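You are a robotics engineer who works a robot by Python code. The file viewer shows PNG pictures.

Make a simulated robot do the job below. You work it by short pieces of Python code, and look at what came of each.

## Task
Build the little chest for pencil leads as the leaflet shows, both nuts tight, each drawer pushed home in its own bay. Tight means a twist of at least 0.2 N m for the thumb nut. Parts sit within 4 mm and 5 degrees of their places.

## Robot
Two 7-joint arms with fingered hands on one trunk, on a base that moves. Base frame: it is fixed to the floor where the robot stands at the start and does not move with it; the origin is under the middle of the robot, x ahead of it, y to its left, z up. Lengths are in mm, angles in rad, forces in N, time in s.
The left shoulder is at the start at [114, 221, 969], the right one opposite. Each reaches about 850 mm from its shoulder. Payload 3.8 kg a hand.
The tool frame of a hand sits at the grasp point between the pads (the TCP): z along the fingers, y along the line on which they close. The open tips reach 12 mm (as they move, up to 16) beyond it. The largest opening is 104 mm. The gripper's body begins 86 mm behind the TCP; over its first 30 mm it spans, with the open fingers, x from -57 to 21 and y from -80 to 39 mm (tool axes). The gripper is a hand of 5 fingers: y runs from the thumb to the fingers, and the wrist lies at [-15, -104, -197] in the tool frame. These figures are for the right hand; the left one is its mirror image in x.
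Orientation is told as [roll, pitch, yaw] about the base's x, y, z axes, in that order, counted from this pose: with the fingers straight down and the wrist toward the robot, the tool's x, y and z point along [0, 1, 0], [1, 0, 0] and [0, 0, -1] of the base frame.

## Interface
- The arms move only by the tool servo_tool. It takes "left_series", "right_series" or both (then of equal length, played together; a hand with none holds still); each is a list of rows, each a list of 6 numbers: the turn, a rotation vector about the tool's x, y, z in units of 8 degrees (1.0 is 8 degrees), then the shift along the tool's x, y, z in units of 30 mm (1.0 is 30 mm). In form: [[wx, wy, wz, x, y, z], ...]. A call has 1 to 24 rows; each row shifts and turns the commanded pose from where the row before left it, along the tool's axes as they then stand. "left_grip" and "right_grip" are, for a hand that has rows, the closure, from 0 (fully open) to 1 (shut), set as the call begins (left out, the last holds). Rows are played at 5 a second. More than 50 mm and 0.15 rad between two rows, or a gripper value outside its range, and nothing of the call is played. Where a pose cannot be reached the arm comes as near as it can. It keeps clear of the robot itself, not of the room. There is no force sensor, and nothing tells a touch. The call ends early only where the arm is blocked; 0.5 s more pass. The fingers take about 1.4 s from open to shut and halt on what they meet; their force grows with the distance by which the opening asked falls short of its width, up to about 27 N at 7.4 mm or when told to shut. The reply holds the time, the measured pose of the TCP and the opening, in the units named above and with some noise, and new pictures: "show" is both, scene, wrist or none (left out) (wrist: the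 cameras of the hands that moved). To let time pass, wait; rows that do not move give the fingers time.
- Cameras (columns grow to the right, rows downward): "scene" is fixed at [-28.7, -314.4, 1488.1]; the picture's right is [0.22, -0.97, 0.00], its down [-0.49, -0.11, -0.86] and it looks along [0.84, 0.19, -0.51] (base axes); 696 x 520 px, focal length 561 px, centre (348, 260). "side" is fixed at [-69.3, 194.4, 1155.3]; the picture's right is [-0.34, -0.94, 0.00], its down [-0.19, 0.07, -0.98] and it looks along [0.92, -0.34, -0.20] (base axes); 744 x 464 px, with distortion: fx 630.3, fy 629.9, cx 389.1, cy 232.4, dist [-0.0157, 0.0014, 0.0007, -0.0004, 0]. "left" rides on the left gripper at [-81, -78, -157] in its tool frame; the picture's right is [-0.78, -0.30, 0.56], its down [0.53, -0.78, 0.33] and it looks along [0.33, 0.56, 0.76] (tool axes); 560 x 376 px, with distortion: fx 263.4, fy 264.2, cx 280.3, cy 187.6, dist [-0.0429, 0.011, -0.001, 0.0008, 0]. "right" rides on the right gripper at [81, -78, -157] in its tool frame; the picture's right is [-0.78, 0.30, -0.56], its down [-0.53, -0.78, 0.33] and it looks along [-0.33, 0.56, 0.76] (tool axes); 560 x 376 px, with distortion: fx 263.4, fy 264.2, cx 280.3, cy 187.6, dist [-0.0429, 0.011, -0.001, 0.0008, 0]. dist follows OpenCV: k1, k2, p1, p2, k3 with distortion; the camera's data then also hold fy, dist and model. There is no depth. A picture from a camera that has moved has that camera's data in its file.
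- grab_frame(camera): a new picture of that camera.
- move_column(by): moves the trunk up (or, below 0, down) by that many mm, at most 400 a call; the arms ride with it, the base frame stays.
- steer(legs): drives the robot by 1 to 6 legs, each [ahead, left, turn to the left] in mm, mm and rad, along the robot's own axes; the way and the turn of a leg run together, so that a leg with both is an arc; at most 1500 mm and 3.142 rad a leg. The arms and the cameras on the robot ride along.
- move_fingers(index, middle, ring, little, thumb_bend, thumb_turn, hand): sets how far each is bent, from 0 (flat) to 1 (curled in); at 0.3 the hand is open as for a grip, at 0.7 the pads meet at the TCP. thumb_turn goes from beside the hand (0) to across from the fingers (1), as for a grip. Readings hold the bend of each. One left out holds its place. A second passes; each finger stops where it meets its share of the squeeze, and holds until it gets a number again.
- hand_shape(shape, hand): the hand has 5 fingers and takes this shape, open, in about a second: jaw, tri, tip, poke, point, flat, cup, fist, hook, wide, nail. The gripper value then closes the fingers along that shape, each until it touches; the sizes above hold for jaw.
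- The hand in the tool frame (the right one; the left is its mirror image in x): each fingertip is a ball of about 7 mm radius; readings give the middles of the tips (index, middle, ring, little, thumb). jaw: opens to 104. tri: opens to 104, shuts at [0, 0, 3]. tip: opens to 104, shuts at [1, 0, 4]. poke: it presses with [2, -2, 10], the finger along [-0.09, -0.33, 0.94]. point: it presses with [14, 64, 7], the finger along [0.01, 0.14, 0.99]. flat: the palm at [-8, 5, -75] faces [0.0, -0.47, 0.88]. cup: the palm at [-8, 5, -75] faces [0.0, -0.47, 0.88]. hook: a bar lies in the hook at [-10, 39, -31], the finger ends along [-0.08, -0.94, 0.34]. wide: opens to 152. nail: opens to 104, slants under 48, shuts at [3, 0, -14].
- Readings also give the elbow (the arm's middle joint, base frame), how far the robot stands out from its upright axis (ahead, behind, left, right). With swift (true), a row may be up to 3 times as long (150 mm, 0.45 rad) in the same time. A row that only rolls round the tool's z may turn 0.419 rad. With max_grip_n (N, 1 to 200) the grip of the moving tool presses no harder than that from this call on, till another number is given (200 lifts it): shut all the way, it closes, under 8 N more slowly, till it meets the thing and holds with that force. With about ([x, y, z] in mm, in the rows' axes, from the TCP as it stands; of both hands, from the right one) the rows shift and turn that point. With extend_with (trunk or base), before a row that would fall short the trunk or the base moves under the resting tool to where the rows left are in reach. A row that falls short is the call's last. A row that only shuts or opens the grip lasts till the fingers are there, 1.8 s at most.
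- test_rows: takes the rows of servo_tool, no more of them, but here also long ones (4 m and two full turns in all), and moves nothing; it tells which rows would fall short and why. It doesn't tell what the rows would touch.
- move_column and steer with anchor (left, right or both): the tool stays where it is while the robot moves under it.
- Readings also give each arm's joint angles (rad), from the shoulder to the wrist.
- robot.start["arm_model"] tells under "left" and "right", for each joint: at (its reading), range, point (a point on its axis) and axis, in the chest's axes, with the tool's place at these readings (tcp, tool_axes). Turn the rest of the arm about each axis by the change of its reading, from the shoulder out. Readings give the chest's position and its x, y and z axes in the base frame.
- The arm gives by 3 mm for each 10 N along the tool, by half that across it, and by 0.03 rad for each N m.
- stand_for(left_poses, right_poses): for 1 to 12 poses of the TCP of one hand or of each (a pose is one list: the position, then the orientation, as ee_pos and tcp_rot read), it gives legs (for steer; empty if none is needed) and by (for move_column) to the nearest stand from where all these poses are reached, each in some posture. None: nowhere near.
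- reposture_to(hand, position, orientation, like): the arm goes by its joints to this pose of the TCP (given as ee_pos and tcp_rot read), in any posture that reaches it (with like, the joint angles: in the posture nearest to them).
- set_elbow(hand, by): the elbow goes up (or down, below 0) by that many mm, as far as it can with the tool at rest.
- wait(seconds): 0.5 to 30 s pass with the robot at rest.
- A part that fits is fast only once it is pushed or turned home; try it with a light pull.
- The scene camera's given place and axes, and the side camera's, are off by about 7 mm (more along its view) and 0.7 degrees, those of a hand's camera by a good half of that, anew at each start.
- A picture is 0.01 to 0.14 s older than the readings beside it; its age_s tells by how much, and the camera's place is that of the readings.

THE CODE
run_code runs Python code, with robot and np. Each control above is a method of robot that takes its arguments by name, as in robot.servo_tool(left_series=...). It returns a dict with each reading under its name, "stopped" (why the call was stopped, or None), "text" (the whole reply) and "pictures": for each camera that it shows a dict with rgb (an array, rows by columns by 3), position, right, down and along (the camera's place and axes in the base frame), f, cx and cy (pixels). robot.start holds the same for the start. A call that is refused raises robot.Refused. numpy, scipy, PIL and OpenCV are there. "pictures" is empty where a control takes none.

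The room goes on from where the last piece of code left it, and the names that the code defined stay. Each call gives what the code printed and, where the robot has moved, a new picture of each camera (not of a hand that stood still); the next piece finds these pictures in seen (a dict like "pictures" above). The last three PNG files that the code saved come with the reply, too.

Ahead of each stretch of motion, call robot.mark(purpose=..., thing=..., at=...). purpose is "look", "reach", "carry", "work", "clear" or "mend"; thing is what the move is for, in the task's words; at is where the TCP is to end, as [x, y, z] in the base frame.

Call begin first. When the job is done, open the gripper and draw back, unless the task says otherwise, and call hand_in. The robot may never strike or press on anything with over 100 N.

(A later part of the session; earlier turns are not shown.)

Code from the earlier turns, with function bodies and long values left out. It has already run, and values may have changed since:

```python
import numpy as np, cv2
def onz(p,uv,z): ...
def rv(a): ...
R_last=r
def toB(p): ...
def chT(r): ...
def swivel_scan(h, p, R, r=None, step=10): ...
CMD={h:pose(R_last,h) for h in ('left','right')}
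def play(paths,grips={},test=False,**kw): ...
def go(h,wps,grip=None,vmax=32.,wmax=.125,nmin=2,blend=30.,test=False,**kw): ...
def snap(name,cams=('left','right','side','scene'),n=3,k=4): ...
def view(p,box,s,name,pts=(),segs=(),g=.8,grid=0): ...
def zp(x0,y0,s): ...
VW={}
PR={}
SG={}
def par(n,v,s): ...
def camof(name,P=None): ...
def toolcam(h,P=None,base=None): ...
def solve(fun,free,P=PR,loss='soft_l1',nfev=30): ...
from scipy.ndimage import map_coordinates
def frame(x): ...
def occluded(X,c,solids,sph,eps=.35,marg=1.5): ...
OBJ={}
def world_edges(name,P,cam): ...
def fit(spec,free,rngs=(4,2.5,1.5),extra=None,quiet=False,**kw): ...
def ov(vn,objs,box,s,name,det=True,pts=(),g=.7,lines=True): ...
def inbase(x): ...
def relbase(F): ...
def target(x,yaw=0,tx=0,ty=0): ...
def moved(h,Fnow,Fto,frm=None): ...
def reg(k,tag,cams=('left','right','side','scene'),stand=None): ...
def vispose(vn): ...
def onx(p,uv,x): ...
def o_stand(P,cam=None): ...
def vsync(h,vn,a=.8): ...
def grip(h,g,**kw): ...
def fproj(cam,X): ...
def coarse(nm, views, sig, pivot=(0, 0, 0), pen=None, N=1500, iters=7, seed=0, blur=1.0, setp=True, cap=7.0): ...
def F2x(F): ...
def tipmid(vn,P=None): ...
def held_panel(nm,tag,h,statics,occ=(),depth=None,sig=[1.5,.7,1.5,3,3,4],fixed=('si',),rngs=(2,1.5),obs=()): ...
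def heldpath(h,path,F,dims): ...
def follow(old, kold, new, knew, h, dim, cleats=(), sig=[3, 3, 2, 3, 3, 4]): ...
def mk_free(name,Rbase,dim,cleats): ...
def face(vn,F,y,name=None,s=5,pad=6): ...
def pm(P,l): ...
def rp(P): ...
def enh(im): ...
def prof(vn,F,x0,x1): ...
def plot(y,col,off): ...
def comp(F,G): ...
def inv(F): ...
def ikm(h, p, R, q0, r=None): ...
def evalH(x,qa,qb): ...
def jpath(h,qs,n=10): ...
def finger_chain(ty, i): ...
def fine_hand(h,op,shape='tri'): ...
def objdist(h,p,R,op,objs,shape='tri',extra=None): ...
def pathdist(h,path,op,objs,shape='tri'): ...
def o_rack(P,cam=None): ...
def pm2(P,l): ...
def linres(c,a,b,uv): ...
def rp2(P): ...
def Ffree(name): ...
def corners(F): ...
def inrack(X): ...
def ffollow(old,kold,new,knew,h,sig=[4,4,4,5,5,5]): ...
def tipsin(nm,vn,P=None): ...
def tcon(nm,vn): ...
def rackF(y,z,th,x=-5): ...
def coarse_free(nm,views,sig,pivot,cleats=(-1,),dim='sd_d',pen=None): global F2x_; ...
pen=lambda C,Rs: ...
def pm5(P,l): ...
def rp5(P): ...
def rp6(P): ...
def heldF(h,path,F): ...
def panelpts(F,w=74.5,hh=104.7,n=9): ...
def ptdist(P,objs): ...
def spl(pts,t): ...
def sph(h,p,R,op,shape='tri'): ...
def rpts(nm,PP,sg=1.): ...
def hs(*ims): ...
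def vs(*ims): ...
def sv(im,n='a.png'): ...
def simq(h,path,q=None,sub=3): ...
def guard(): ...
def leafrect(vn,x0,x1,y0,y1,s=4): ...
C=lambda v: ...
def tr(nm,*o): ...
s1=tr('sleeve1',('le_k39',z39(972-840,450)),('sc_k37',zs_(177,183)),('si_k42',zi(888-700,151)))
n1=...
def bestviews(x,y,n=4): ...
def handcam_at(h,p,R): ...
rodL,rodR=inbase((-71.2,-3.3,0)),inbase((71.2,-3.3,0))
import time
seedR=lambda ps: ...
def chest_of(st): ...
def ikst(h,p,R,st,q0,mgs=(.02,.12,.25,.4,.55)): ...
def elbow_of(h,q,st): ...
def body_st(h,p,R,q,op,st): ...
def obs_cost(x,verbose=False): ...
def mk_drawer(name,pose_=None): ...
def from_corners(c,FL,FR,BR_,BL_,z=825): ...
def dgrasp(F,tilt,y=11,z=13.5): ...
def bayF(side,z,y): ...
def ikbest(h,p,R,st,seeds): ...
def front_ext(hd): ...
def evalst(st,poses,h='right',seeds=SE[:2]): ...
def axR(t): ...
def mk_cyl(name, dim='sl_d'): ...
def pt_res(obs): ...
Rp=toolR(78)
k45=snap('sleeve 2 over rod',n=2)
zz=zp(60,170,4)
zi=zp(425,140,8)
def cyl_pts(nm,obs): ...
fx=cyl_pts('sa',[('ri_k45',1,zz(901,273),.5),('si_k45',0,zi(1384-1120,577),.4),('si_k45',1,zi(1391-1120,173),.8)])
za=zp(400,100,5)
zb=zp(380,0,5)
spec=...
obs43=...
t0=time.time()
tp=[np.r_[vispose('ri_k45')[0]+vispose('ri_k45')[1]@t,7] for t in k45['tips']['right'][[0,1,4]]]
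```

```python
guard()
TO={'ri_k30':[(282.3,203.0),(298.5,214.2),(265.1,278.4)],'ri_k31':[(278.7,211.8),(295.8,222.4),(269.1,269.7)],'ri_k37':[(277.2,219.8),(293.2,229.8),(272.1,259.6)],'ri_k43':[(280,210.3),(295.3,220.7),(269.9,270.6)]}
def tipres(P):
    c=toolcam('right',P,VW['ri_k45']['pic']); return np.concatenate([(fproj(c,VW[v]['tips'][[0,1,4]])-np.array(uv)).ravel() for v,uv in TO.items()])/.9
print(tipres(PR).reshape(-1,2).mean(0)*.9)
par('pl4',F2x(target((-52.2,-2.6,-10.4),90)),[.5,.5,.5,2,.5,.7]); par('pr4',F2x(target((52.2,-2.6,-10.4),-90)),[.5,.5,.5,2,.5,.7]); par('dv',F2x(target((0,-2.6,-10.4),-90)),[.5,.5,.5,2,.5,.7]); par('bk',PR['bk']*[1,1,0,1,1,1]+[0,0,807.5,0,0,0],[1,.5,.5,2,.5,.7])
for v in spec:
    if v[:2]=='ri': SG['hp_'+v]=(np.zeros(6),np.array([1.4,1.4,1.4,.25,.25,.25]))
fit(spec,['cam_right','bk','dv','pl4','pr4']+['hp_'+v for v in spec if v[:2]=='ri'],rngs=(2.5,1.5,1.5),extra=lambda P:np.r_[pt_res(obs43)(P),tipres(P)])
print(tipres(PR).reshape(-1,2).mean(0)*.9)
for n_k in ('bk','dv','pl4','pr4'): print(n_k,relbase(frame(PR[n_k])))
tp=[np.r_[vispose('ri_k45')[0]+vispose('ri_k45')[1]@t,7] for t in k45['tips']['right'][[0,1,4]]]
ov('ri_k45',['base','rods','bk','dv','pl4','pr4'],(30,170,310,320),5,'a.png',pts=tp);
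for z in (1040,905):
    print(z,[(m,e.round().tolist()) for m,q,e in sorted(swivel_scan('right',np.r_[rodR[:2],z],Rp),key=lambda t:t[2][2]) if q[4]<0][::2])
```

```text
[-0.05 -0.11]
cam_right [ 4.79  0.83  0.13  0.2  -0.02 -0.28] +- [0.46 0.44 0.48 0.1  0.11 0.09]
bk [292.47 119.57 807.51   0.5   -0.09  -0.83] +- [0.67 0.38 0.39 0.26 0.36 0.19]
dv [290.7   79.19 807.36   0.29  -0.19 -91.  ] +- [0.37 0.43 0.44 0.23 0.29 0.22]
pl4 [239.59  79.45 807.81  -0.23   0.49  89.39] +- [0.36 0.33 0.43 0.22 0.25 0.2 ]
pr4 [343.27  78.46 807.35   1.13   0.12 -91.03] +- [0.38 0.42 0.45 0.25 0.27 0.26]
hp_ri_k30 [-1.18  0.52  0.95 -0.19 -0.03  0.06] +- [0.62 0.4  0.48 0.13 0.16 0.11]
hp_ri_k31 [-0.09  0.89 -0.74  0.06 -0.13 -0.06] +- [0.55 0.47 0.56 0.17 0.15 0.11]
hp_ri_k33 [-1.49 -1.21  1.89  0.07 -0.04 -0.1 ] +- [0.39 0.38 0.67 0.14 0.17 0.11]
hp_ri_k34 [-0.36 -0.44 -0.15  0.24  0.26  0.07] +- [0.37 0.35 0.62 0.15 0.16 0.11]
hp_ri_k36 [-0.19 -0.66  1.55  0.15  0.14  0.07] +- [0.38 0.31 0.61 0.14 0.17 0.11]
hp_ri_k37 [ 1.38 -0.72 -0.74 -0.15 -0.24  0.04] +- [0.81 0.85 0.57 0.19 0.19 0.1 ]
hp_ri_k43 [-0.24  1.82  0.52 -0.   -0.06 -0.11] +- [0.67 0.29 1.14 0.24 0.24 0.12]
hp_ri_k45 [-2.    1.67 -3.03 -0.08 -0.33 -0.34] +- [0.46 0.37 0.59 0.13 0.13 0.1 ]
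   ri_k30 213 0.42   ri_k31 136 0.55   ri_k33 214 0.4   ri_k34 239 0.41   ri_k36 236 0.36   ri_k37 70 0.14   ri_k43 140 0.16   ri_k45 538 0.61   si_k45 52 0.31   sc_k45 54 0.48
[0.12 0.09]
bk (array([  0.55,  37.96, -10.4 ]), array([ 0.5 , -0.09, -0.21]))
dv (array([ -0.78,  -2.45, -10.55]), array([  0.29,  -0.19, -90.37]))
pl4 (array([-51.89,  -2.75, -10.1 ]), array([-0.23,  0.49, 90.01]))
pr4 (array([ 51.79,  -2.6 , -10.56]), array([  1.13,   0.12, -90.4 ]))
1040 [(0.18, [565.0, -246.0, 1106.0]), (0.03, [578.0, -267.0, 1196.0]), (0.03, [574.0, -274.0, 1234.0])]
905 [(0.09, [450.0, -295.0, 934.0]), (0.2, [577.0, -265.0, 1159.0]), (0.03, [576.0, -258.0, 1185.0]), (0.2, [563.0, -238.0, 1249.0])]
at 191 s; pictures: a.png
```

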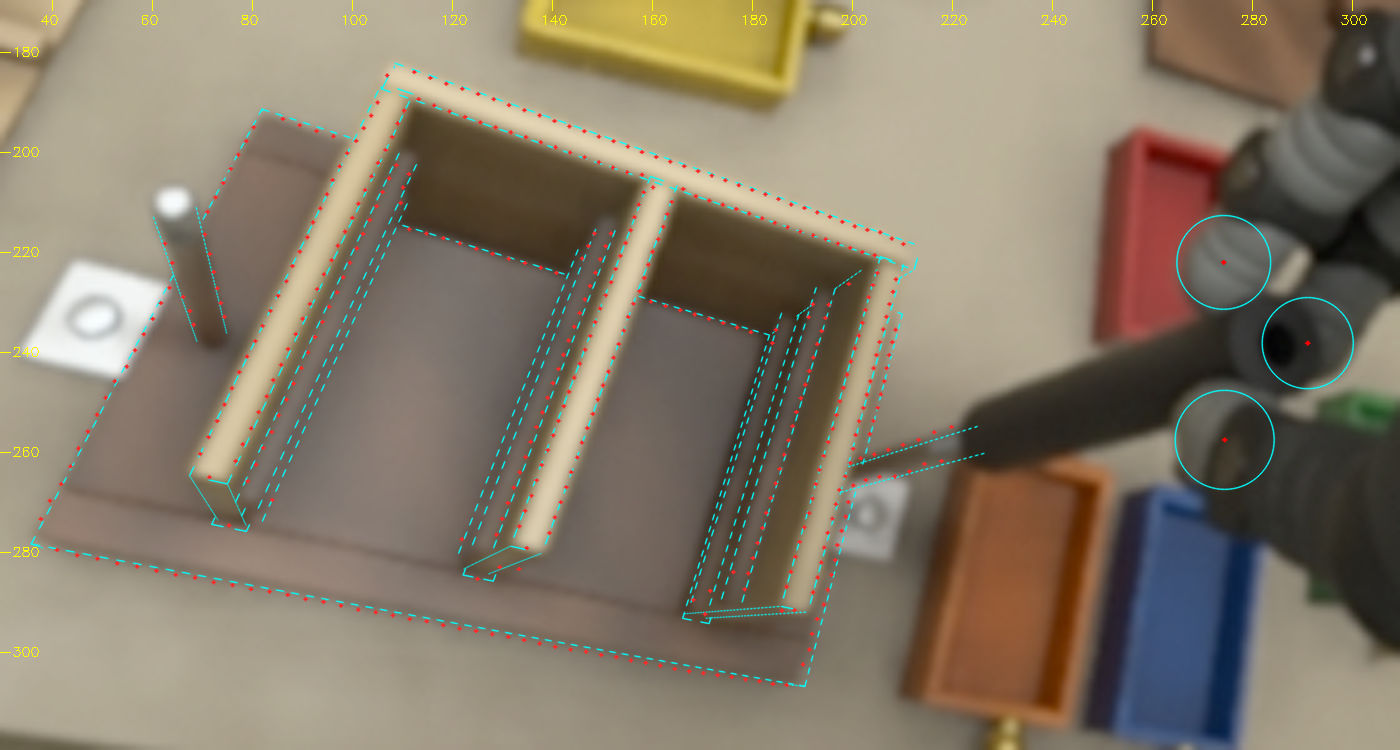

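```python
guard()
def circ_pts(c,ax,rad,ang):
    ax=ax/np.linalg.norm(ax); e1=np.cross([0,1.,0],ax); e1/=np.linalg.norm(e1); e2=np.cross(ax,e1); a=np.radians(ang)[:,None]
    return c+rad*(np.cos(a)*e1+np.sin(a)*e2)
def cdetect(vn,cf,arc='all',half=75,rg=2.5,pol=0,occ=(),ming=2.,n=None,use_sph=True):
    # cf(P)->(centre,axis,radius); arc: 'near','far','all' or (a0,a1) ; pol +1: brighter outside
    cam=camof(vn); c,ax,rad=cf(PR); d=cam['position']-c; az=np.degrees(np.arctan2(d[1],d[0])); px=rad*cam['f']/np.linalg.norm(d)
    a0,a1={'near':(az-half,az+half),'far':(az+180-half,az+180+half),'all':(0,355)}[arc] if isinstance(arc,str) else arc
    ang=np.linspace(a0,a1,n or max(5,int(np.radians(a1-a0)*px/1.5))); X=circ_pts(c,ax,rad,ang); uv=fproj(cam,X); tg=fproj(cam,circ_pts(c,ax,rad,ang+.5))-uv; tg/=np.linalg.norm(tg,axis=1)[:,None]; nr=np.c_[-tg[:,1],tg[:,0]]
    nr*=np.sign(((uv-fproj(cam,c))*nr).sum(1))[:,None]
    ok=~occluded(X,cam['position'],[world_edges(o,PR,cam)[1] for o in occ],VW[vn].get('sph') if use_sph else None,marg=1.)
    img=VW[vn].setdefault('f',cv2.GaussianBlur(VW[vn]['pic']['rgb'].astype(np.float32),(0,0),.6)); s=np.arange(-rg-1,rg+1.01,.25); G=uv[:,None]+s[None,:,None]*nr[:,None]
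    pr=np.stack([map_coordinates(img[...,k],[G[...,1],G[...,0]],order=1,mode='nearest') for k in range(3)],-1); df=pr[:,4:]-pr[:,:-4]
    g=np.linalg.norm(df,axis=2)/1.73 if pol==0 else np.maximum(pol*df.mean(2),0); g=(g[:,:-2]+2*g[:,1:-1]+g[:,2:])/4; ss=s[3:-3]
    pk=np.zeros_like(g,bool); pk[:,1:-1]=(g[:,1:-1]>=g[:,:-2])&(g[:,1:-1]>g[:,2:]); sc_=np.where(pk,g*np.exp(-.5*(ss/rg/.8)**2),0)
    j=sc_.argmax(1).clip(1,len(ss)-2); I=np.arange(len(j)); gm=g[I,j]; den=g[I,j-1]-2*gm+g[I,j+1]; off=ss[j]+.25*np.clip(.5*(g[I,j-1]-g[I,j+1])/np.where(den==0,-1,den),-1,1)
    ok&=(sc_.max(1)>0)&(gm>ming); m_=uv+off[:,None]*nr
    return dict(vn=vn,cf=cf,ang=ang[ok],uv=m_[ok],nr=nr[ok],sig=(.3+2/gm[ok])*max(1,np.sqrt(ok.sum()/10)))
def cres(ds): return lambda P:np.concatenate([((fproj(camof(d['vn'],P),circ_pts(*d['cf'](P),d['ang']))-d['uv'])*d['nr']).sum(1)/d['sig'] for d in ds]+[np.zeros(0)])
LASTC=[]
def fitc(spec,circs,free,rngs=(2.5,1.5,1.5),extra=None,quiet=False):
    global LASTC
    for i,rg in enumerate(rngs):
        LASTC=[cdetect(*c[:2],rg=rg,**(c[2] if len(c)>2 else {})) for c in circs]; f=cres(LASTC); ex=(lambda P:np.r_[f(P),extra(P)]) if extra else f
        fit(spec,free,rngs=(rg,),extra=ex,quiet=quiet or i<len(rngs)-1)
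    if not quiet: print('circles',[(d['vn'],len(d['ang']),round(float(np.sqrt(np.mean(cres([d])(PR)**2))),2) if len(d['ang']) else '') for d in LASTC])
def ovc(vn,objs,box,s,**kw):
    im=ov(vn,objs,box,s,None,**kw); f=lambda uv:(np.array(uv)-box[:2]+.5)*s-.5; cam=camof(vn)
    for d in LASTC:
        if d['vn']!=vn: continue
        for u_ in f(fproj(cam,circ_pts(*d['cf'](PR),np.arange(0,360,10.)))): cv2.circle(im,tuple(np.round(u_*16).astype(int)),12,(0,255,255),-1,cv2.LINE_AA,4)
        for u_ in f(d['uv']): cv2.circle(im,tuple(np.round(u_*16).astype(int)),24,(255,40,40),-1,cv2.LINE_AA,4)
    return im
par('sl_h',[3.4],[.5])
def scirc(nm,t,rad=None): return lambda P:(P[nm][:3]+axR(P[nm][3:5])[:,2]*P['sl_d'][1]*t,axR(P[nm][3:5])[:,2],P['sl_d'][0] if rad is None else P[rad][0])
CH=['base','rods','bk','dv','pl4','pr4']
def fit_sleeve(nm,tag,free=()):
    o='ri_'+tag; si='si_'+tag; sc='sc_'+tag
    fitc({o:([nm]+CH,[]),si:([nm],CH),sc:([nm],CH)},[(o,scirc(nm,0),dict(arc='near',half=70,pol=1)),(o,scirc(nm,1,'sl_h'),dict(pol=1,use_sph=False)),(si,scirc(nm,0),dict(arc='near',half=45,pol=1)),(si,scirc(nm,1),dict(arc='far',half=35,pol=1,use_sph=False))],[nm,'hp_'+o]+list(free))
fit_sleeve('sa','k45',['sl_d','sl_h']); print(PR['sa'][:3]-np.r_[rodR[:2],939],PR['sa'][3:])
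sv(hs(ovc('ri_k45',['sa','rods'],(180,215,310,290),7),ovc('si_k45',['sa','rods'],(435,150,480,240),8),ovc('sc_k45',['sa','rods'],(445,185,490,275),8)))
```

```text
sa [360.05  75.32 949.49  -1.18   1.81] +- [0.24 0.16 0.29 0.18 0.23]
hp_ri_k45 [-2.05  0.24 -1.93  0.34 -0.35 -0.34] +- [0.19 0.18 0.27 0.06 0.07 0.06]
sl_d [ 7.43 94.86] +- [0.07 0.36]
sl_h [4.95] +- [0.18]
   ri_k45 467 0.54   si_k45 30 0.38   sc_k45 24 0.58
circles [('ri_k45', 11, 0.63), ('ri_k45', 16, 0.96), ('si_k45', 5, 0.47), ('si_k45', 5, 0.14)]
[-2.62 -2.23 10.49] [-1.18  1.81]
at 191 s; pictures: a.png
```

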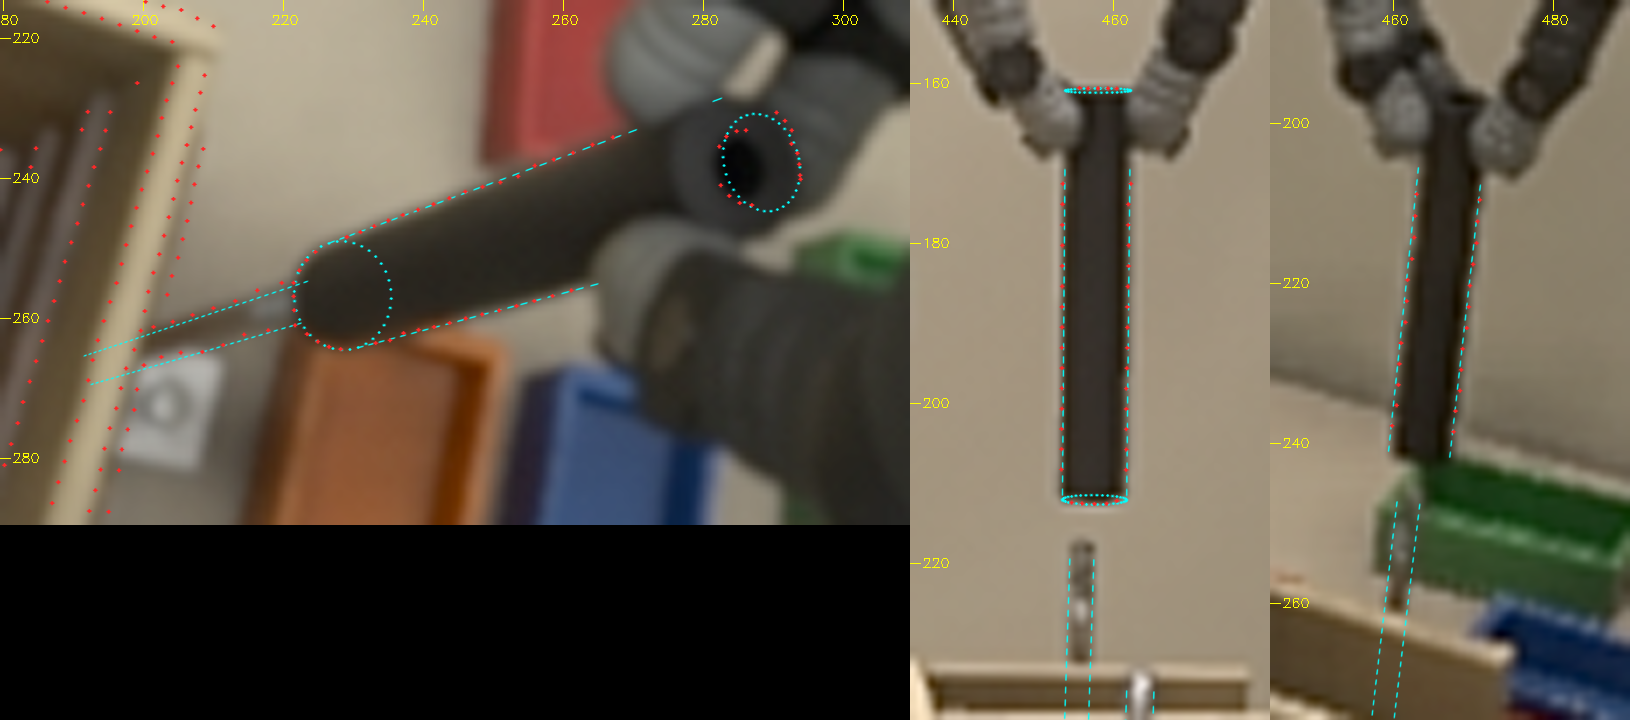

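```python
guard()
par('sl_h',[3.2],[.3]); par('sl_d',[7.3,95],[.2,.5]); par('rod_d',[2.8,121],[.15,.7])
for nm,rd in (('rL',rodL),('rR',rodR)): par(nm,np.r_[rd,0,0],[.6,.6,.01,.15,.15]); OBJ[nm]=mk_cyl(nm,'rod_d')
CH=['base','rL','rR','bk','dv','pl4','pr4']
def rcirc(nm): return lambda P:(P[nm][:3]+axR(P[nm][3:5])[:,2]*P['rod_d'][1],np.array([0,0,1.]),P['rod_d'][0])
def fit_sleeve(nm,tag,rod,hole_uv,free=()):
    o='ri_'+tag; si='si_'+tag; sc='sc_'+tag; fx=cyl_pts(nm,[(o,1,hole_uv,.4)])
    solve(fx,[nm])
    fitc({o:([nm]+CH,[]),si:([nm,rod],[c for c in CH if c!=rod]),sc:([nm,rod],[c for c in CH if c!=rod])},[(o,scirc(nm,0),dict(arc='near',half=70,pol=1)),(si,scirc(nm,0),dict(arc='near',half=45,pol=1)),(si,scirc(nm,1),dict(arc='far',half=35,pol=1,use_sph=False))],[nm,rod,'hp_'+o]+list(free),extra=fx)
    tip=rcirc(rod)(PR)[0]; print('foot - rod tip',PR[nm][:3]-tip,'lean',PR[nm][3:],'hand-cmd',vispose(o)[0]-CMD['right'][0]); return PR[nm][:3]-tip
hole45=zp(180,215,7)(741,166)
d=fit_sleeve('sa','k45','rR',hole45,['sl_d','rod_d'])
sv(hs(ovc('ri_k45',['sa','rR'],(180,215,310,290),7),ovc('si_k45',['sa','rR'],(435,150,480,240),8),ovc('sc_k45',['sa','rR'],(445,185,490,275),8)))
```

```text
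sa [359.93  75.47 949.55  -1.     1.51] +- [0.24 0.16 0.27 0.21 0.41]
rR [361.67  78.   817.91  -0.    -0.09] +- [0.45 0.31 0.01 0.14 0.14]
hp_ri_k45 [-1.97  0.53 -2.15  0.33 -0.32 -0.23] +- [0.19 0.19 0.28 0.06 0.07 0.07]
sl_d [ 7.41 94.77] +- [0.07 0.31]
rod_d [  2.79 121.  ] +- [0.08 0.7 ]
   ri_k45 466 0.46   si_k45 38 0.44   sc_k45 30 0.73
circles [('ri_k45', 11, 0.58), ('si_k45', 5, 0.42), ('si_k45', 5, 0.16)]
foot - rod tip [-1.55 -2.53 10.64] lean [-1.    1.51] hand-cmd [ 0.26  0.36 -3.25]
at 191 s; pictures: a.png
```

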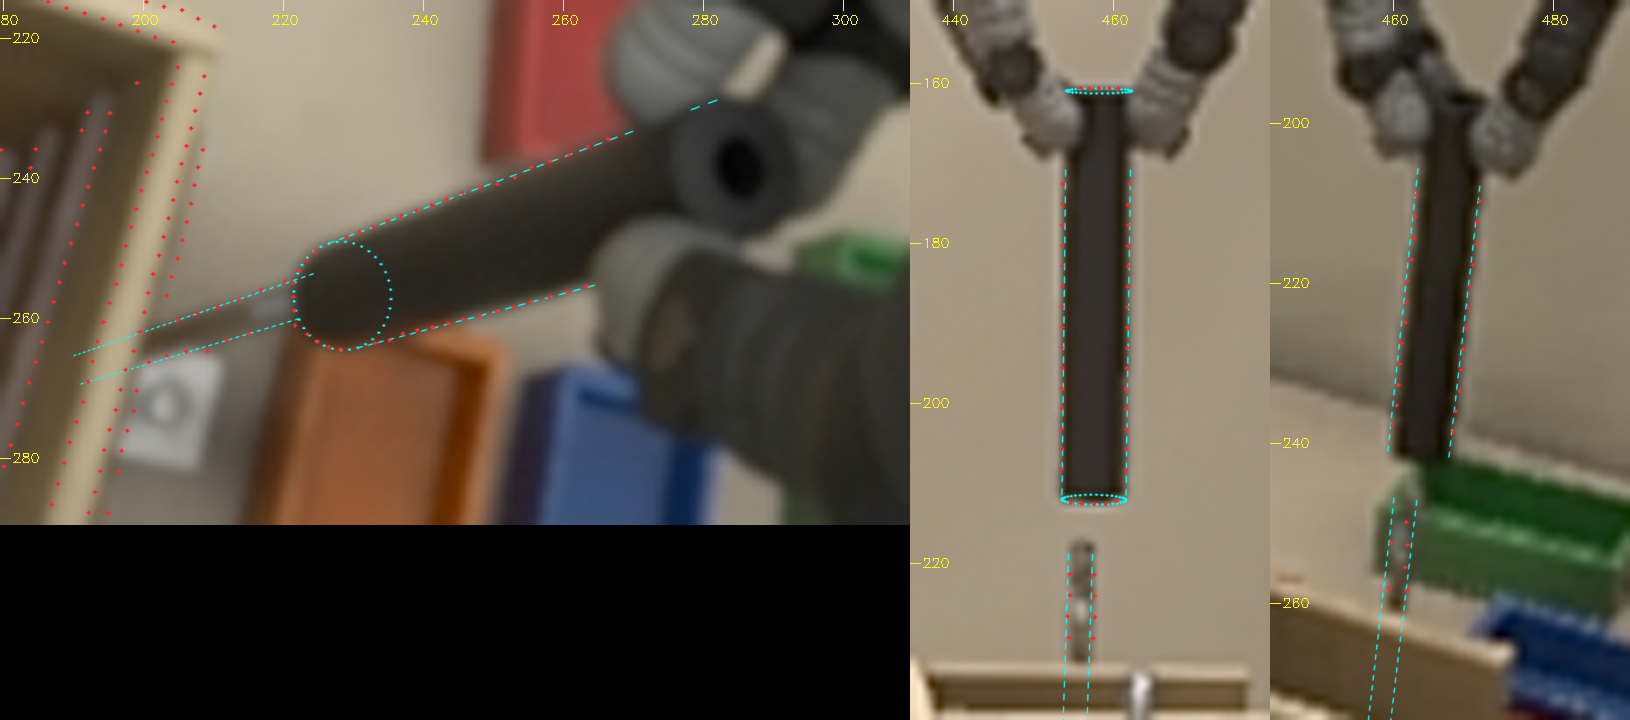

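```python
guard()
def sleeve_move(nm,rod,dz,dxy=(0,0)):
    tip=rcirc(rod)(PR)[0]; return moved('right',(PR[nm][:3],axR(PR[nm][3:5])),(tip+[dxy[0],dxy[1],dz],np.eye(3)))
vsync('right','ri_k45',1.)
w=sleeve_move('sa','rR',2.); robot.mark(purpose='carry',thing='sleeve',at=toB(w[0]))
r=go('right',[w],vmax=4,nmin=3)
k46=snap('sleeve 2 at tip',n=1,cams=('right','side','scene')); reg(k46,'k46'); print(k46['tips']['right'][[0,1,4]])
par('sb',np.r_[rcirc('rR')(PR)[0]+[0,0,2],0,0],[2,2,2,2,2]); OBJ['sb']=mk_cyl('sb')
par('hp_ri_k46',PR['hp_ri_k45'],[1.5,1.5,1.5,.3,.3,.3]); fit({'ri_k46':(CH,['sb'])},['hp_ri_k46'],rngs=(3,2),quiet=True)
def darkblob(vn,uv,r=4):
    im=VW[vn]['pic']['rgb'].astype(float).mean(2); uv=np.array(uv,float)
    for _ in range(4):
        x0,y0=np.round(uv).astype(int); ys,xs=np.mgrid[y0-r-2:y0+r+3,x0-r-2:x0+r+3]; p=im[ys,xs]; m=np.hypot(xs-uv[0],ys-uv[1])<=r+1.5
        w=np.maximum(np.percentile(p[m],60)-p,0)*m; uv=np.array([(w*xs).sum(),(w*ys).sum()])/w.sum()
    return uv
print(darkblob('ri_k45',hole45),hole45,darkblob('ri_k46',hole45))
d=fit_sleeve('sb','k46','rR',darkblob('ri_k46',hole45))
sv(hs(ovc('ri_k46',['sb','rR'],(180,215,310,290),7),ovc('si_k46',['sb','rR'],(435,150,480,240),8),ovc('sc_k46',['sb','rR'],(445,185,490,275),8)))
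```

```text
right t 192.0 pos [ 362.44   78.29 1030.1 ] err [0.49 0.35 1.44] rot err deg [-0.11  0.69  0.17] w 7.9 q [1.77, 1.45, -1.499, 2.351, -2.047, 1.377, -2.049] elbow [ 576.63 -261.31 1189.9 ] chest [  66.27 -346.   1183.  ]  
[[  7.6  11.1   4.7]
 [ -9.2   7.4   4.6]
 [  1.  -13.5   3. ]]
[285.25 238.49] (285.42857142857144, 238.28571428571428) [284.86 238.7 ]
sb [359.96  77.99 940.27   0.67  -1.41] +- [0.2  0.15 0.22 0.18 0.26]
rR [361.65  77.96 817.91  -0.    -0.09] +- [0.45 0.31 0.01 0.14 0.14]
hp_ri_k46 [-2.53 -0.56 -2.24  0.26 -0.4  -0.19] +- [0.17 0.18 0.25 0.06 0.07 0.06]
   ri_k46 502 0.57   si_k46 38 0.8   sc_k46 31 0.73
circles [('ri_k46', 11, 0.36), ('si_k46', 5, 0.6), ('si_k46', 5, 0.47)]
foot - rod tip [-1.48  0.03  1.36] lean [ 0.67 -1.41] hand-cmd [-2.06 -0.16 -0.76]
at 192 s; pictures: scene, right, side, a.png
```

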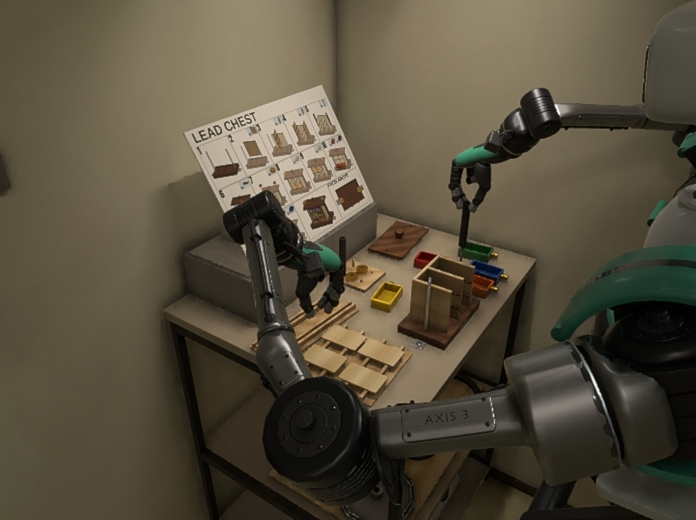

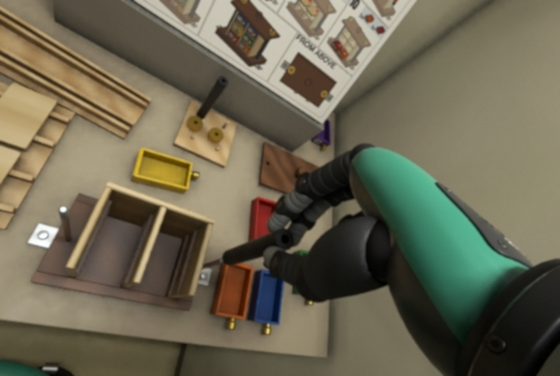

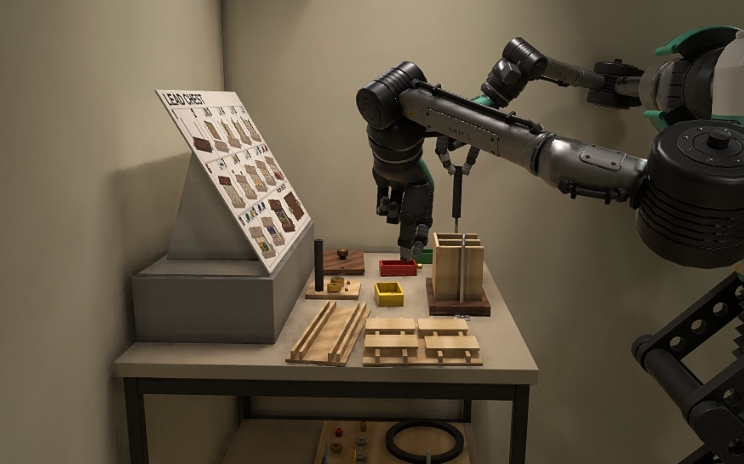

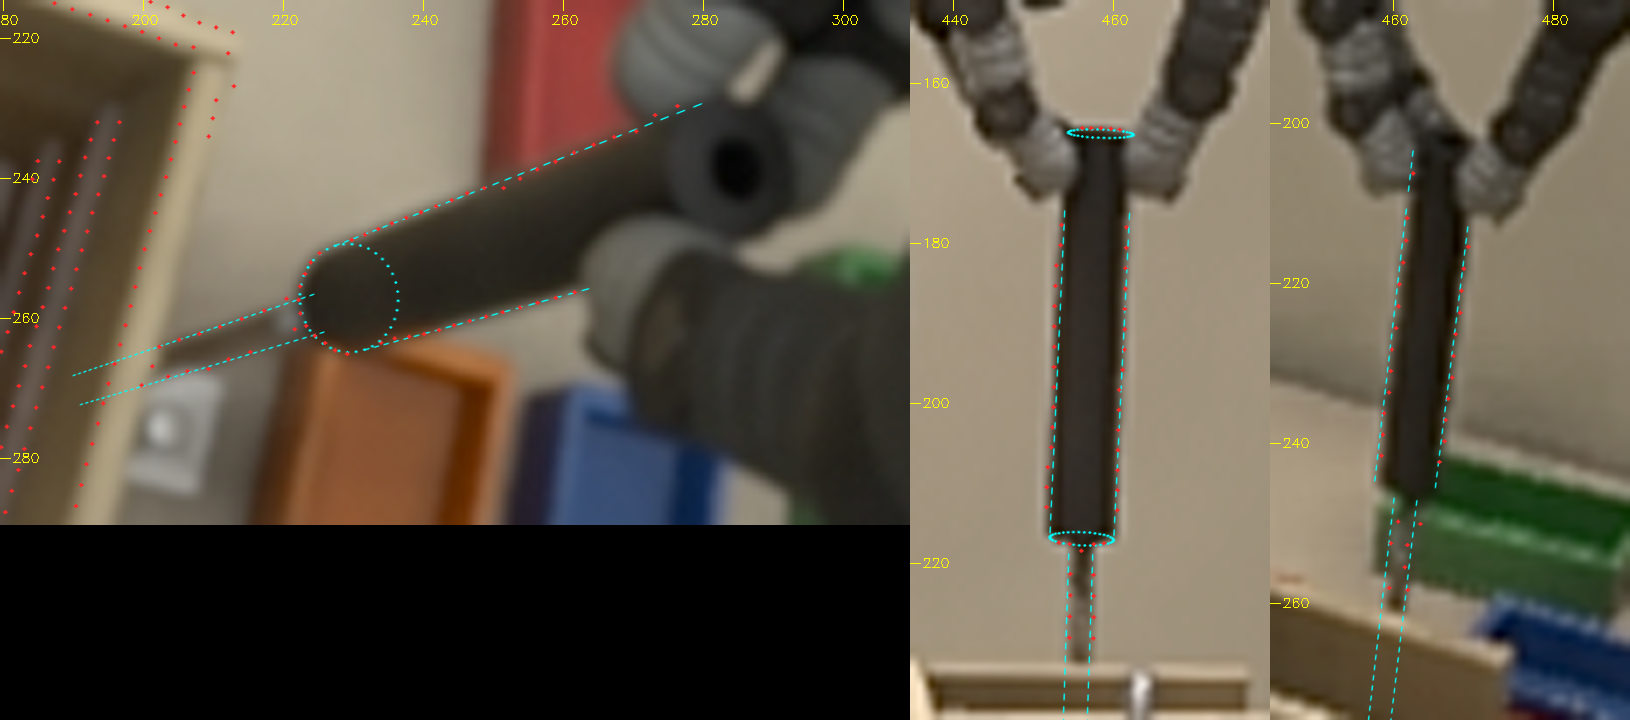

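```python
guard(); p,R=CMD['right']; foot=p+[0,0,-89]
D=rv(np.radians([-.3,.6,0])); w1=(foot+[1.9,-.1,0]+D@(p-foot),D@R); w2=(w1[0]+[0,0,-4],w1[1])
robot.mark(purpose='carry',thing='sleeve',at=toB(w2[0]))
r=play({'right':[w1,w1,(w1[0]+[0,0,-2],w1[1]),w2]})
k47=snap('sleeve 2 started',n=1,cams=('right','side','scene')); reg(k47,'k47'); print(k47['tips']['right'][[0,1,4]])
par('sc1',np.r_[rcirc('rR')(PR)[0]+[0,0,-2],0,0],[2,2,2,2,2]); OBJ['sc1']=mk_cyl('sc1')
par('hp_ri_k47',PR['hp_ri_k46'],[1.5,1.5,1.5,.3,.3,.3]); fit({'ri_k47':(CH,['sc1'])},['hp_ri_k47'],rngs=(3,2),quiet=True)
hb=darkblob('ri_k47',hole45); print(hb)
d=fit_sleeve('sc1','k47','rR',hb)
sv(hs(ovc('ri_k47',['sc1','rR'],(180,215,310,290),7),ovc('si_k47',['sc1','rR'],(435,150,480,240),8),ovc('sc_k47',['sc1','rR'],(445,185,490,275),8)))
```

```text
right t 193.7 pos [ 366.17   78.29 1028.4 ] err [ 1.39 -0.01  3.74] rot err deg [-0.03  0.43  0.17] w 8.3 q [1.765, 1.463, -1.499, 2.34, -2.042, 1.361, -2.061] elbow [ 578.1  -268.66 1185.5 ] chest [  67.25 -346.92 1183.  ]  
[[  8.   10.6   3.1]
 [ -7.9   8.    3.4]
 [  1.  -13.5   3. ]]
[285.24 238.47]
sc1 [362.58  77.83 939.46   0.09  -0.63] +- [0.21 0.15 0.22 0.18 0.29]
rR [361.58  78.08 817.91  -0.05  -0.12] +- [0.45 0.31 0.01 0.14 0.14]
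hp_ri_k47 [-2.47  0.22 -2.08  0.34 -0.4  -0.15] +- [0.17 0.18 0.26 0.06 0.07 0.06]
   ri_k47 486 0.58   si_k47 38 0.85   sc_k47 31 0.86
circles [('ri_k47', 11, 0.36), ('si_k47', 5, 0.45), ('si_k47', 5, 0.55)]
foot - rod tip [ 1.24 -0.35  0.55] lean [ 0.09 -0.63] hand-cmd [-0.99  0.25  1.71]
at 194 s; pictures: scene, right, side, a.png
```

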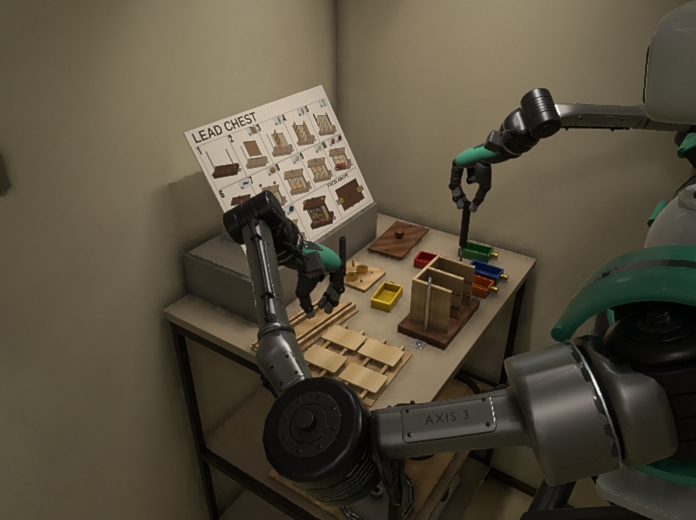

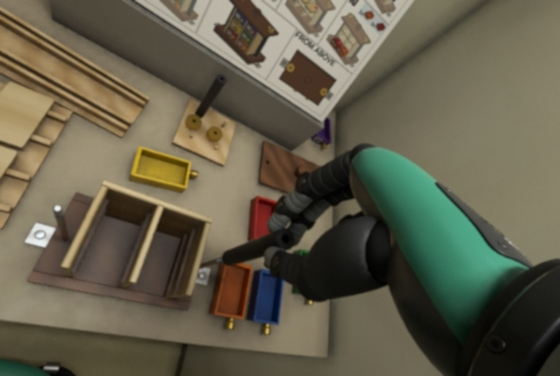

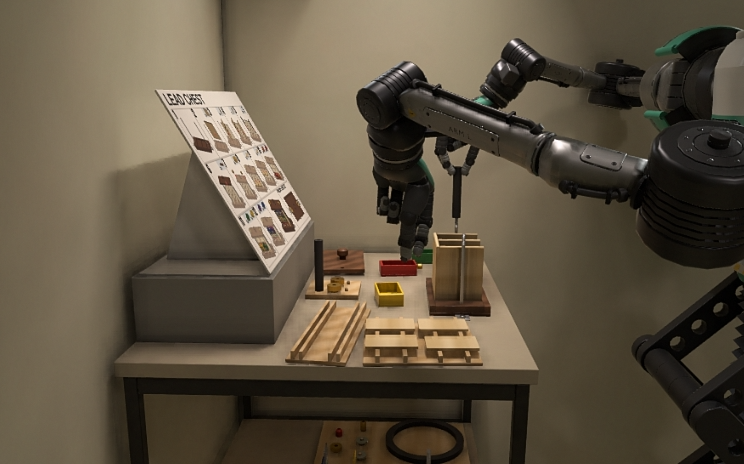

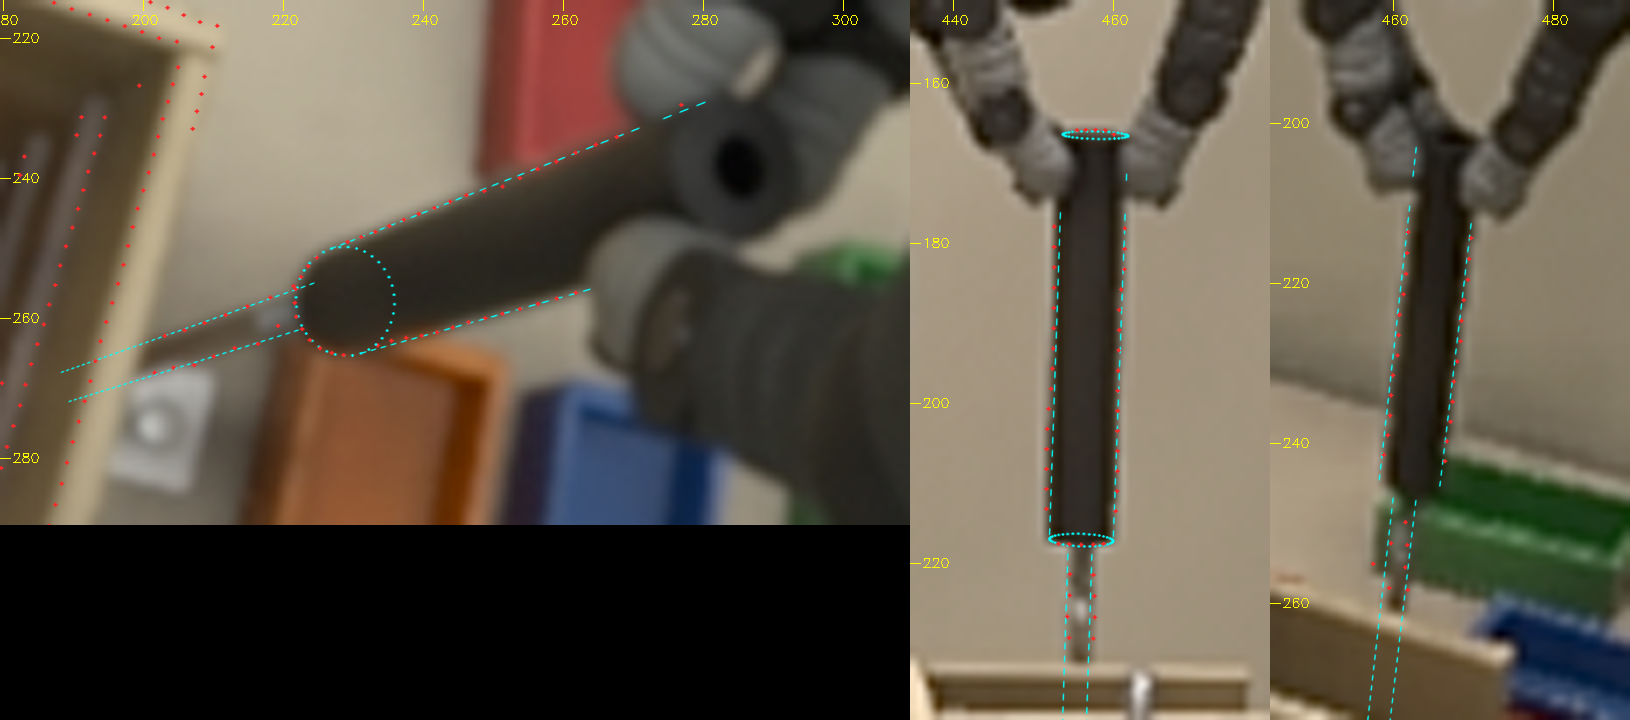

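```python
guard(); p,R=CMD['right']; q1=p+[0,0,3.2]; q2=q1+[-1.3,.3,0]; q3=q2+[0,0,-3.4]
robot.mark(purpose='carry',thing='sleeve',at=toB(q3))
r=play({'right':[(q1,R),(q2,R),(q2,R),(q2+[0,0,-1.7],R),(q3,R)]})
def look_sleeve(tag,nm,rod,hp0,hole,dz):
    k=snap(tag,n=1,cams=('right','side','scene')); reg(k,tag); print(k['tips']['right'][[0,1,4]].ravel())
    par(nm,np.r_[rcirc(rod)(PR)[0]+[0,0,dz],0,0],[2,2,2.5,2,2]); OBJ[nm]=mk_cyl(nm)
    par('hp_ri_'+tag,hp0,[1.5,1.5,1.5,.3,.3,.3]); fit({'ri_'+tag:(CH,[nm])},['hp_ri_'+tag],rngs=(3,2),quiet=True)
    fit_sleeve(nm,tag,rod,darkblob('ri_'+tag,hole))
    def bx(v,w,h_,up):
        c=fproj(camof(v),rcirc(rod)(PR)[0]).round().astype(int); return (c[0]-w,c[1]-up,c[0]+w,c[1]-up+h_)
    sv(hs(ovc('ri_'+tag,[nm,rod],(180,215,310,290),7),ovc('si_'+tag,[nm,rod],bx('si_'+tag,20,85,62),8),ovc('sc_'+tag,[nm,rod],bx('sc_'+tag,20,85,60),8))); return k
k48=look_sleeve('k48','sd1','rR',PR['hp_ri_k47'],hole45,-1)
```

```text
right t 195.4 pos [ 364.77   79.48 1028.5 ] err [1.29 0.87 4.04] rot err deg [-0.03  0.43  0.17] w 7.2 q [1.761, 1.457, -1.496, 2.342, -2.044, 1.363, -2.058] elbow [ 580.26 -267.32 1188.  ] chest [  67.16 -346.95 1183.  ]  
[  8.   10.6   3.1  -7.9   8.    3.4  -0.1 -12.6   3.1]
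sd1 [359.48  79.   939.03   0.77   0.38] +- [0.2  0.15 0.23 0.17 0.26]
rR [361.6   77.99 817.91   0.01  -0.09] +- [0.45 0.31 0.01 0.14 0.14]
hp_ri_k48 [-2.77 -0.89 -2.27  0.37 -0.4  -0.15] +- [0.17 0.18 0.25 0.06 0.07 0.06]
   ri_k48 536 0.54   si_k48 41 0.7   sc_k48 33 0.73
circles [('ri_k48', 11, 0.4), ('si_k48', 5, 1.62), ('si_k48', 5, 0.35)]
foot - rod tip [-1.93  1.04  0.12] lean [0.77 0.38] hand-cmd [-1.5   0.03  1.77]
at 196 s; pictures: scene, side, a.png
```

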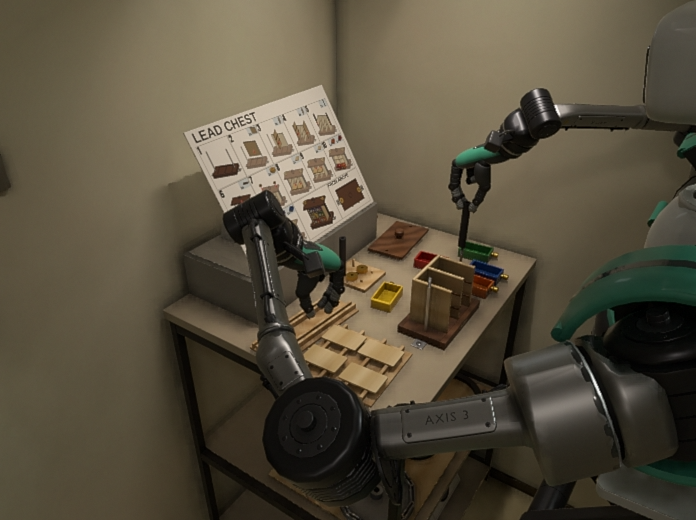

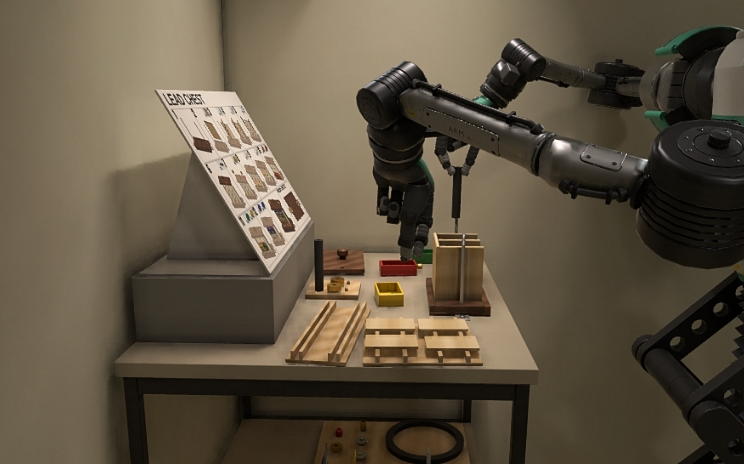

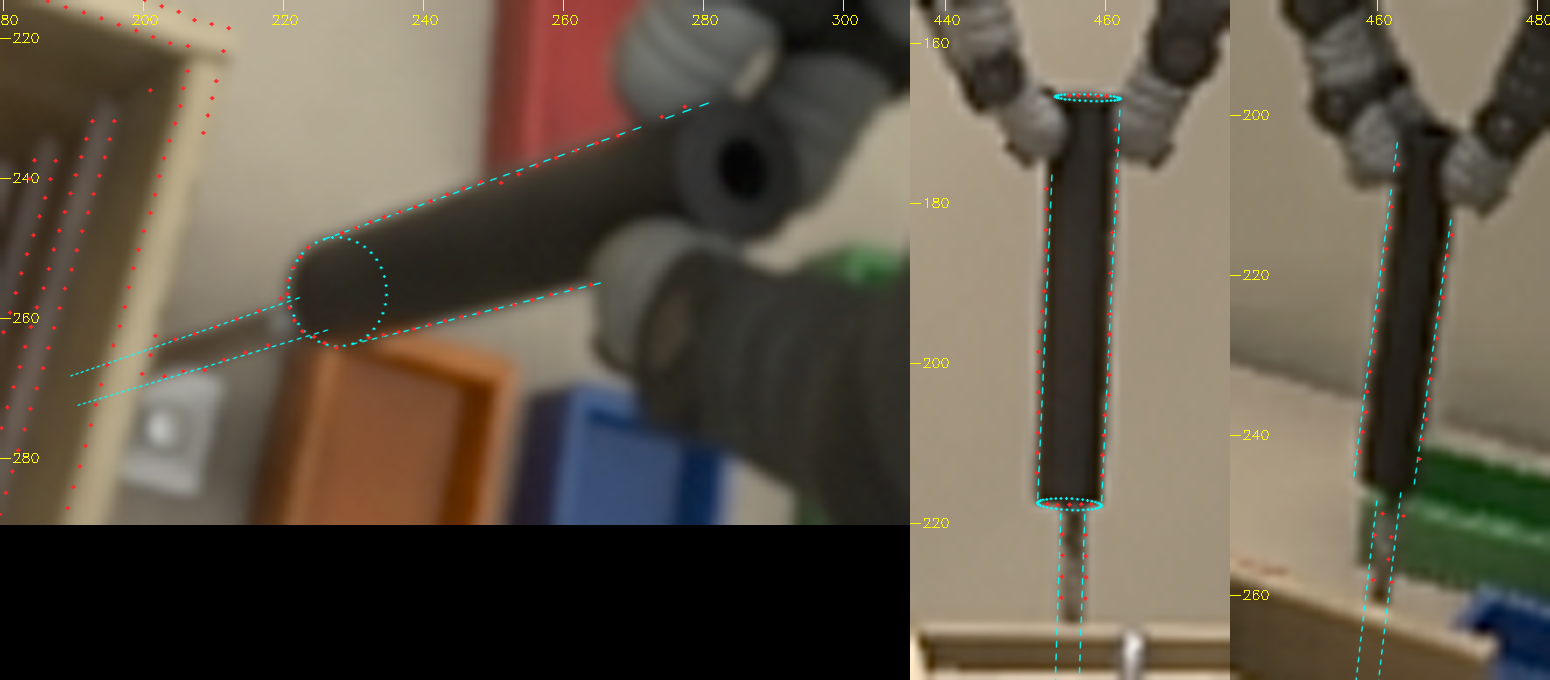

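```python
guard(); p,R=CMD['right']; q1=p+[0,0,3.6]; q2=q1+[1.5,-.8,0]
robot.mark(purpose='mend',thing='sleeve',at=toB(q2))
r=play({'right':[(q1,R),(q2,R)]})
k49=look_sleeve('k49','se1','rR',PR['hp_ri_k48'],hole45,1)
```

```text
right t 196.7 pos [ 365.89   77.33 1030.  ] err [ 0.91 -0.47  1.94] rot err deg [-0.21  0.41  0.17] w 7.3 q [1.763, 1.464, -1.491, 2.344, -2.035, 1.367, -2.065] elbow [ 578.01 -268.16 1188.  ] chest [  67.46 -346.62 1182.9 ]  
[  8.   10.6   3.1  -9.8   8.7   3.8  -0.1 -12.6   3.1]
se1 [362.23  78.13 939.66   0.94   0.13] +- [0.21 0.15 0.22 0.18 0.29]
rR [361.59  77.99 817.91  -0.04  -0.12] +- [0.44 0.31 0.01 0.13 0.14]
hp_ri_k49 [-2.03  0.1  -2.6   0.39 -0.29 -0.14] +- [0.18 0.18 0.26 0.06 0.07 0.06]
   ri_k49 459 0.53   si_k49 38 0.81   sc_k49 33 0.81
circles [('ri_k49', 11, 0.43), ('si_k49', 5, 0.52), ('si_k49', 5, 0.71)]
foot - rod tip [0.88 0.05 0.75] lean [0.94 0.13] hand-cmd [-1.05 -0.28 -0.81]
at 197 s; pictures: scene, side, a.png
```

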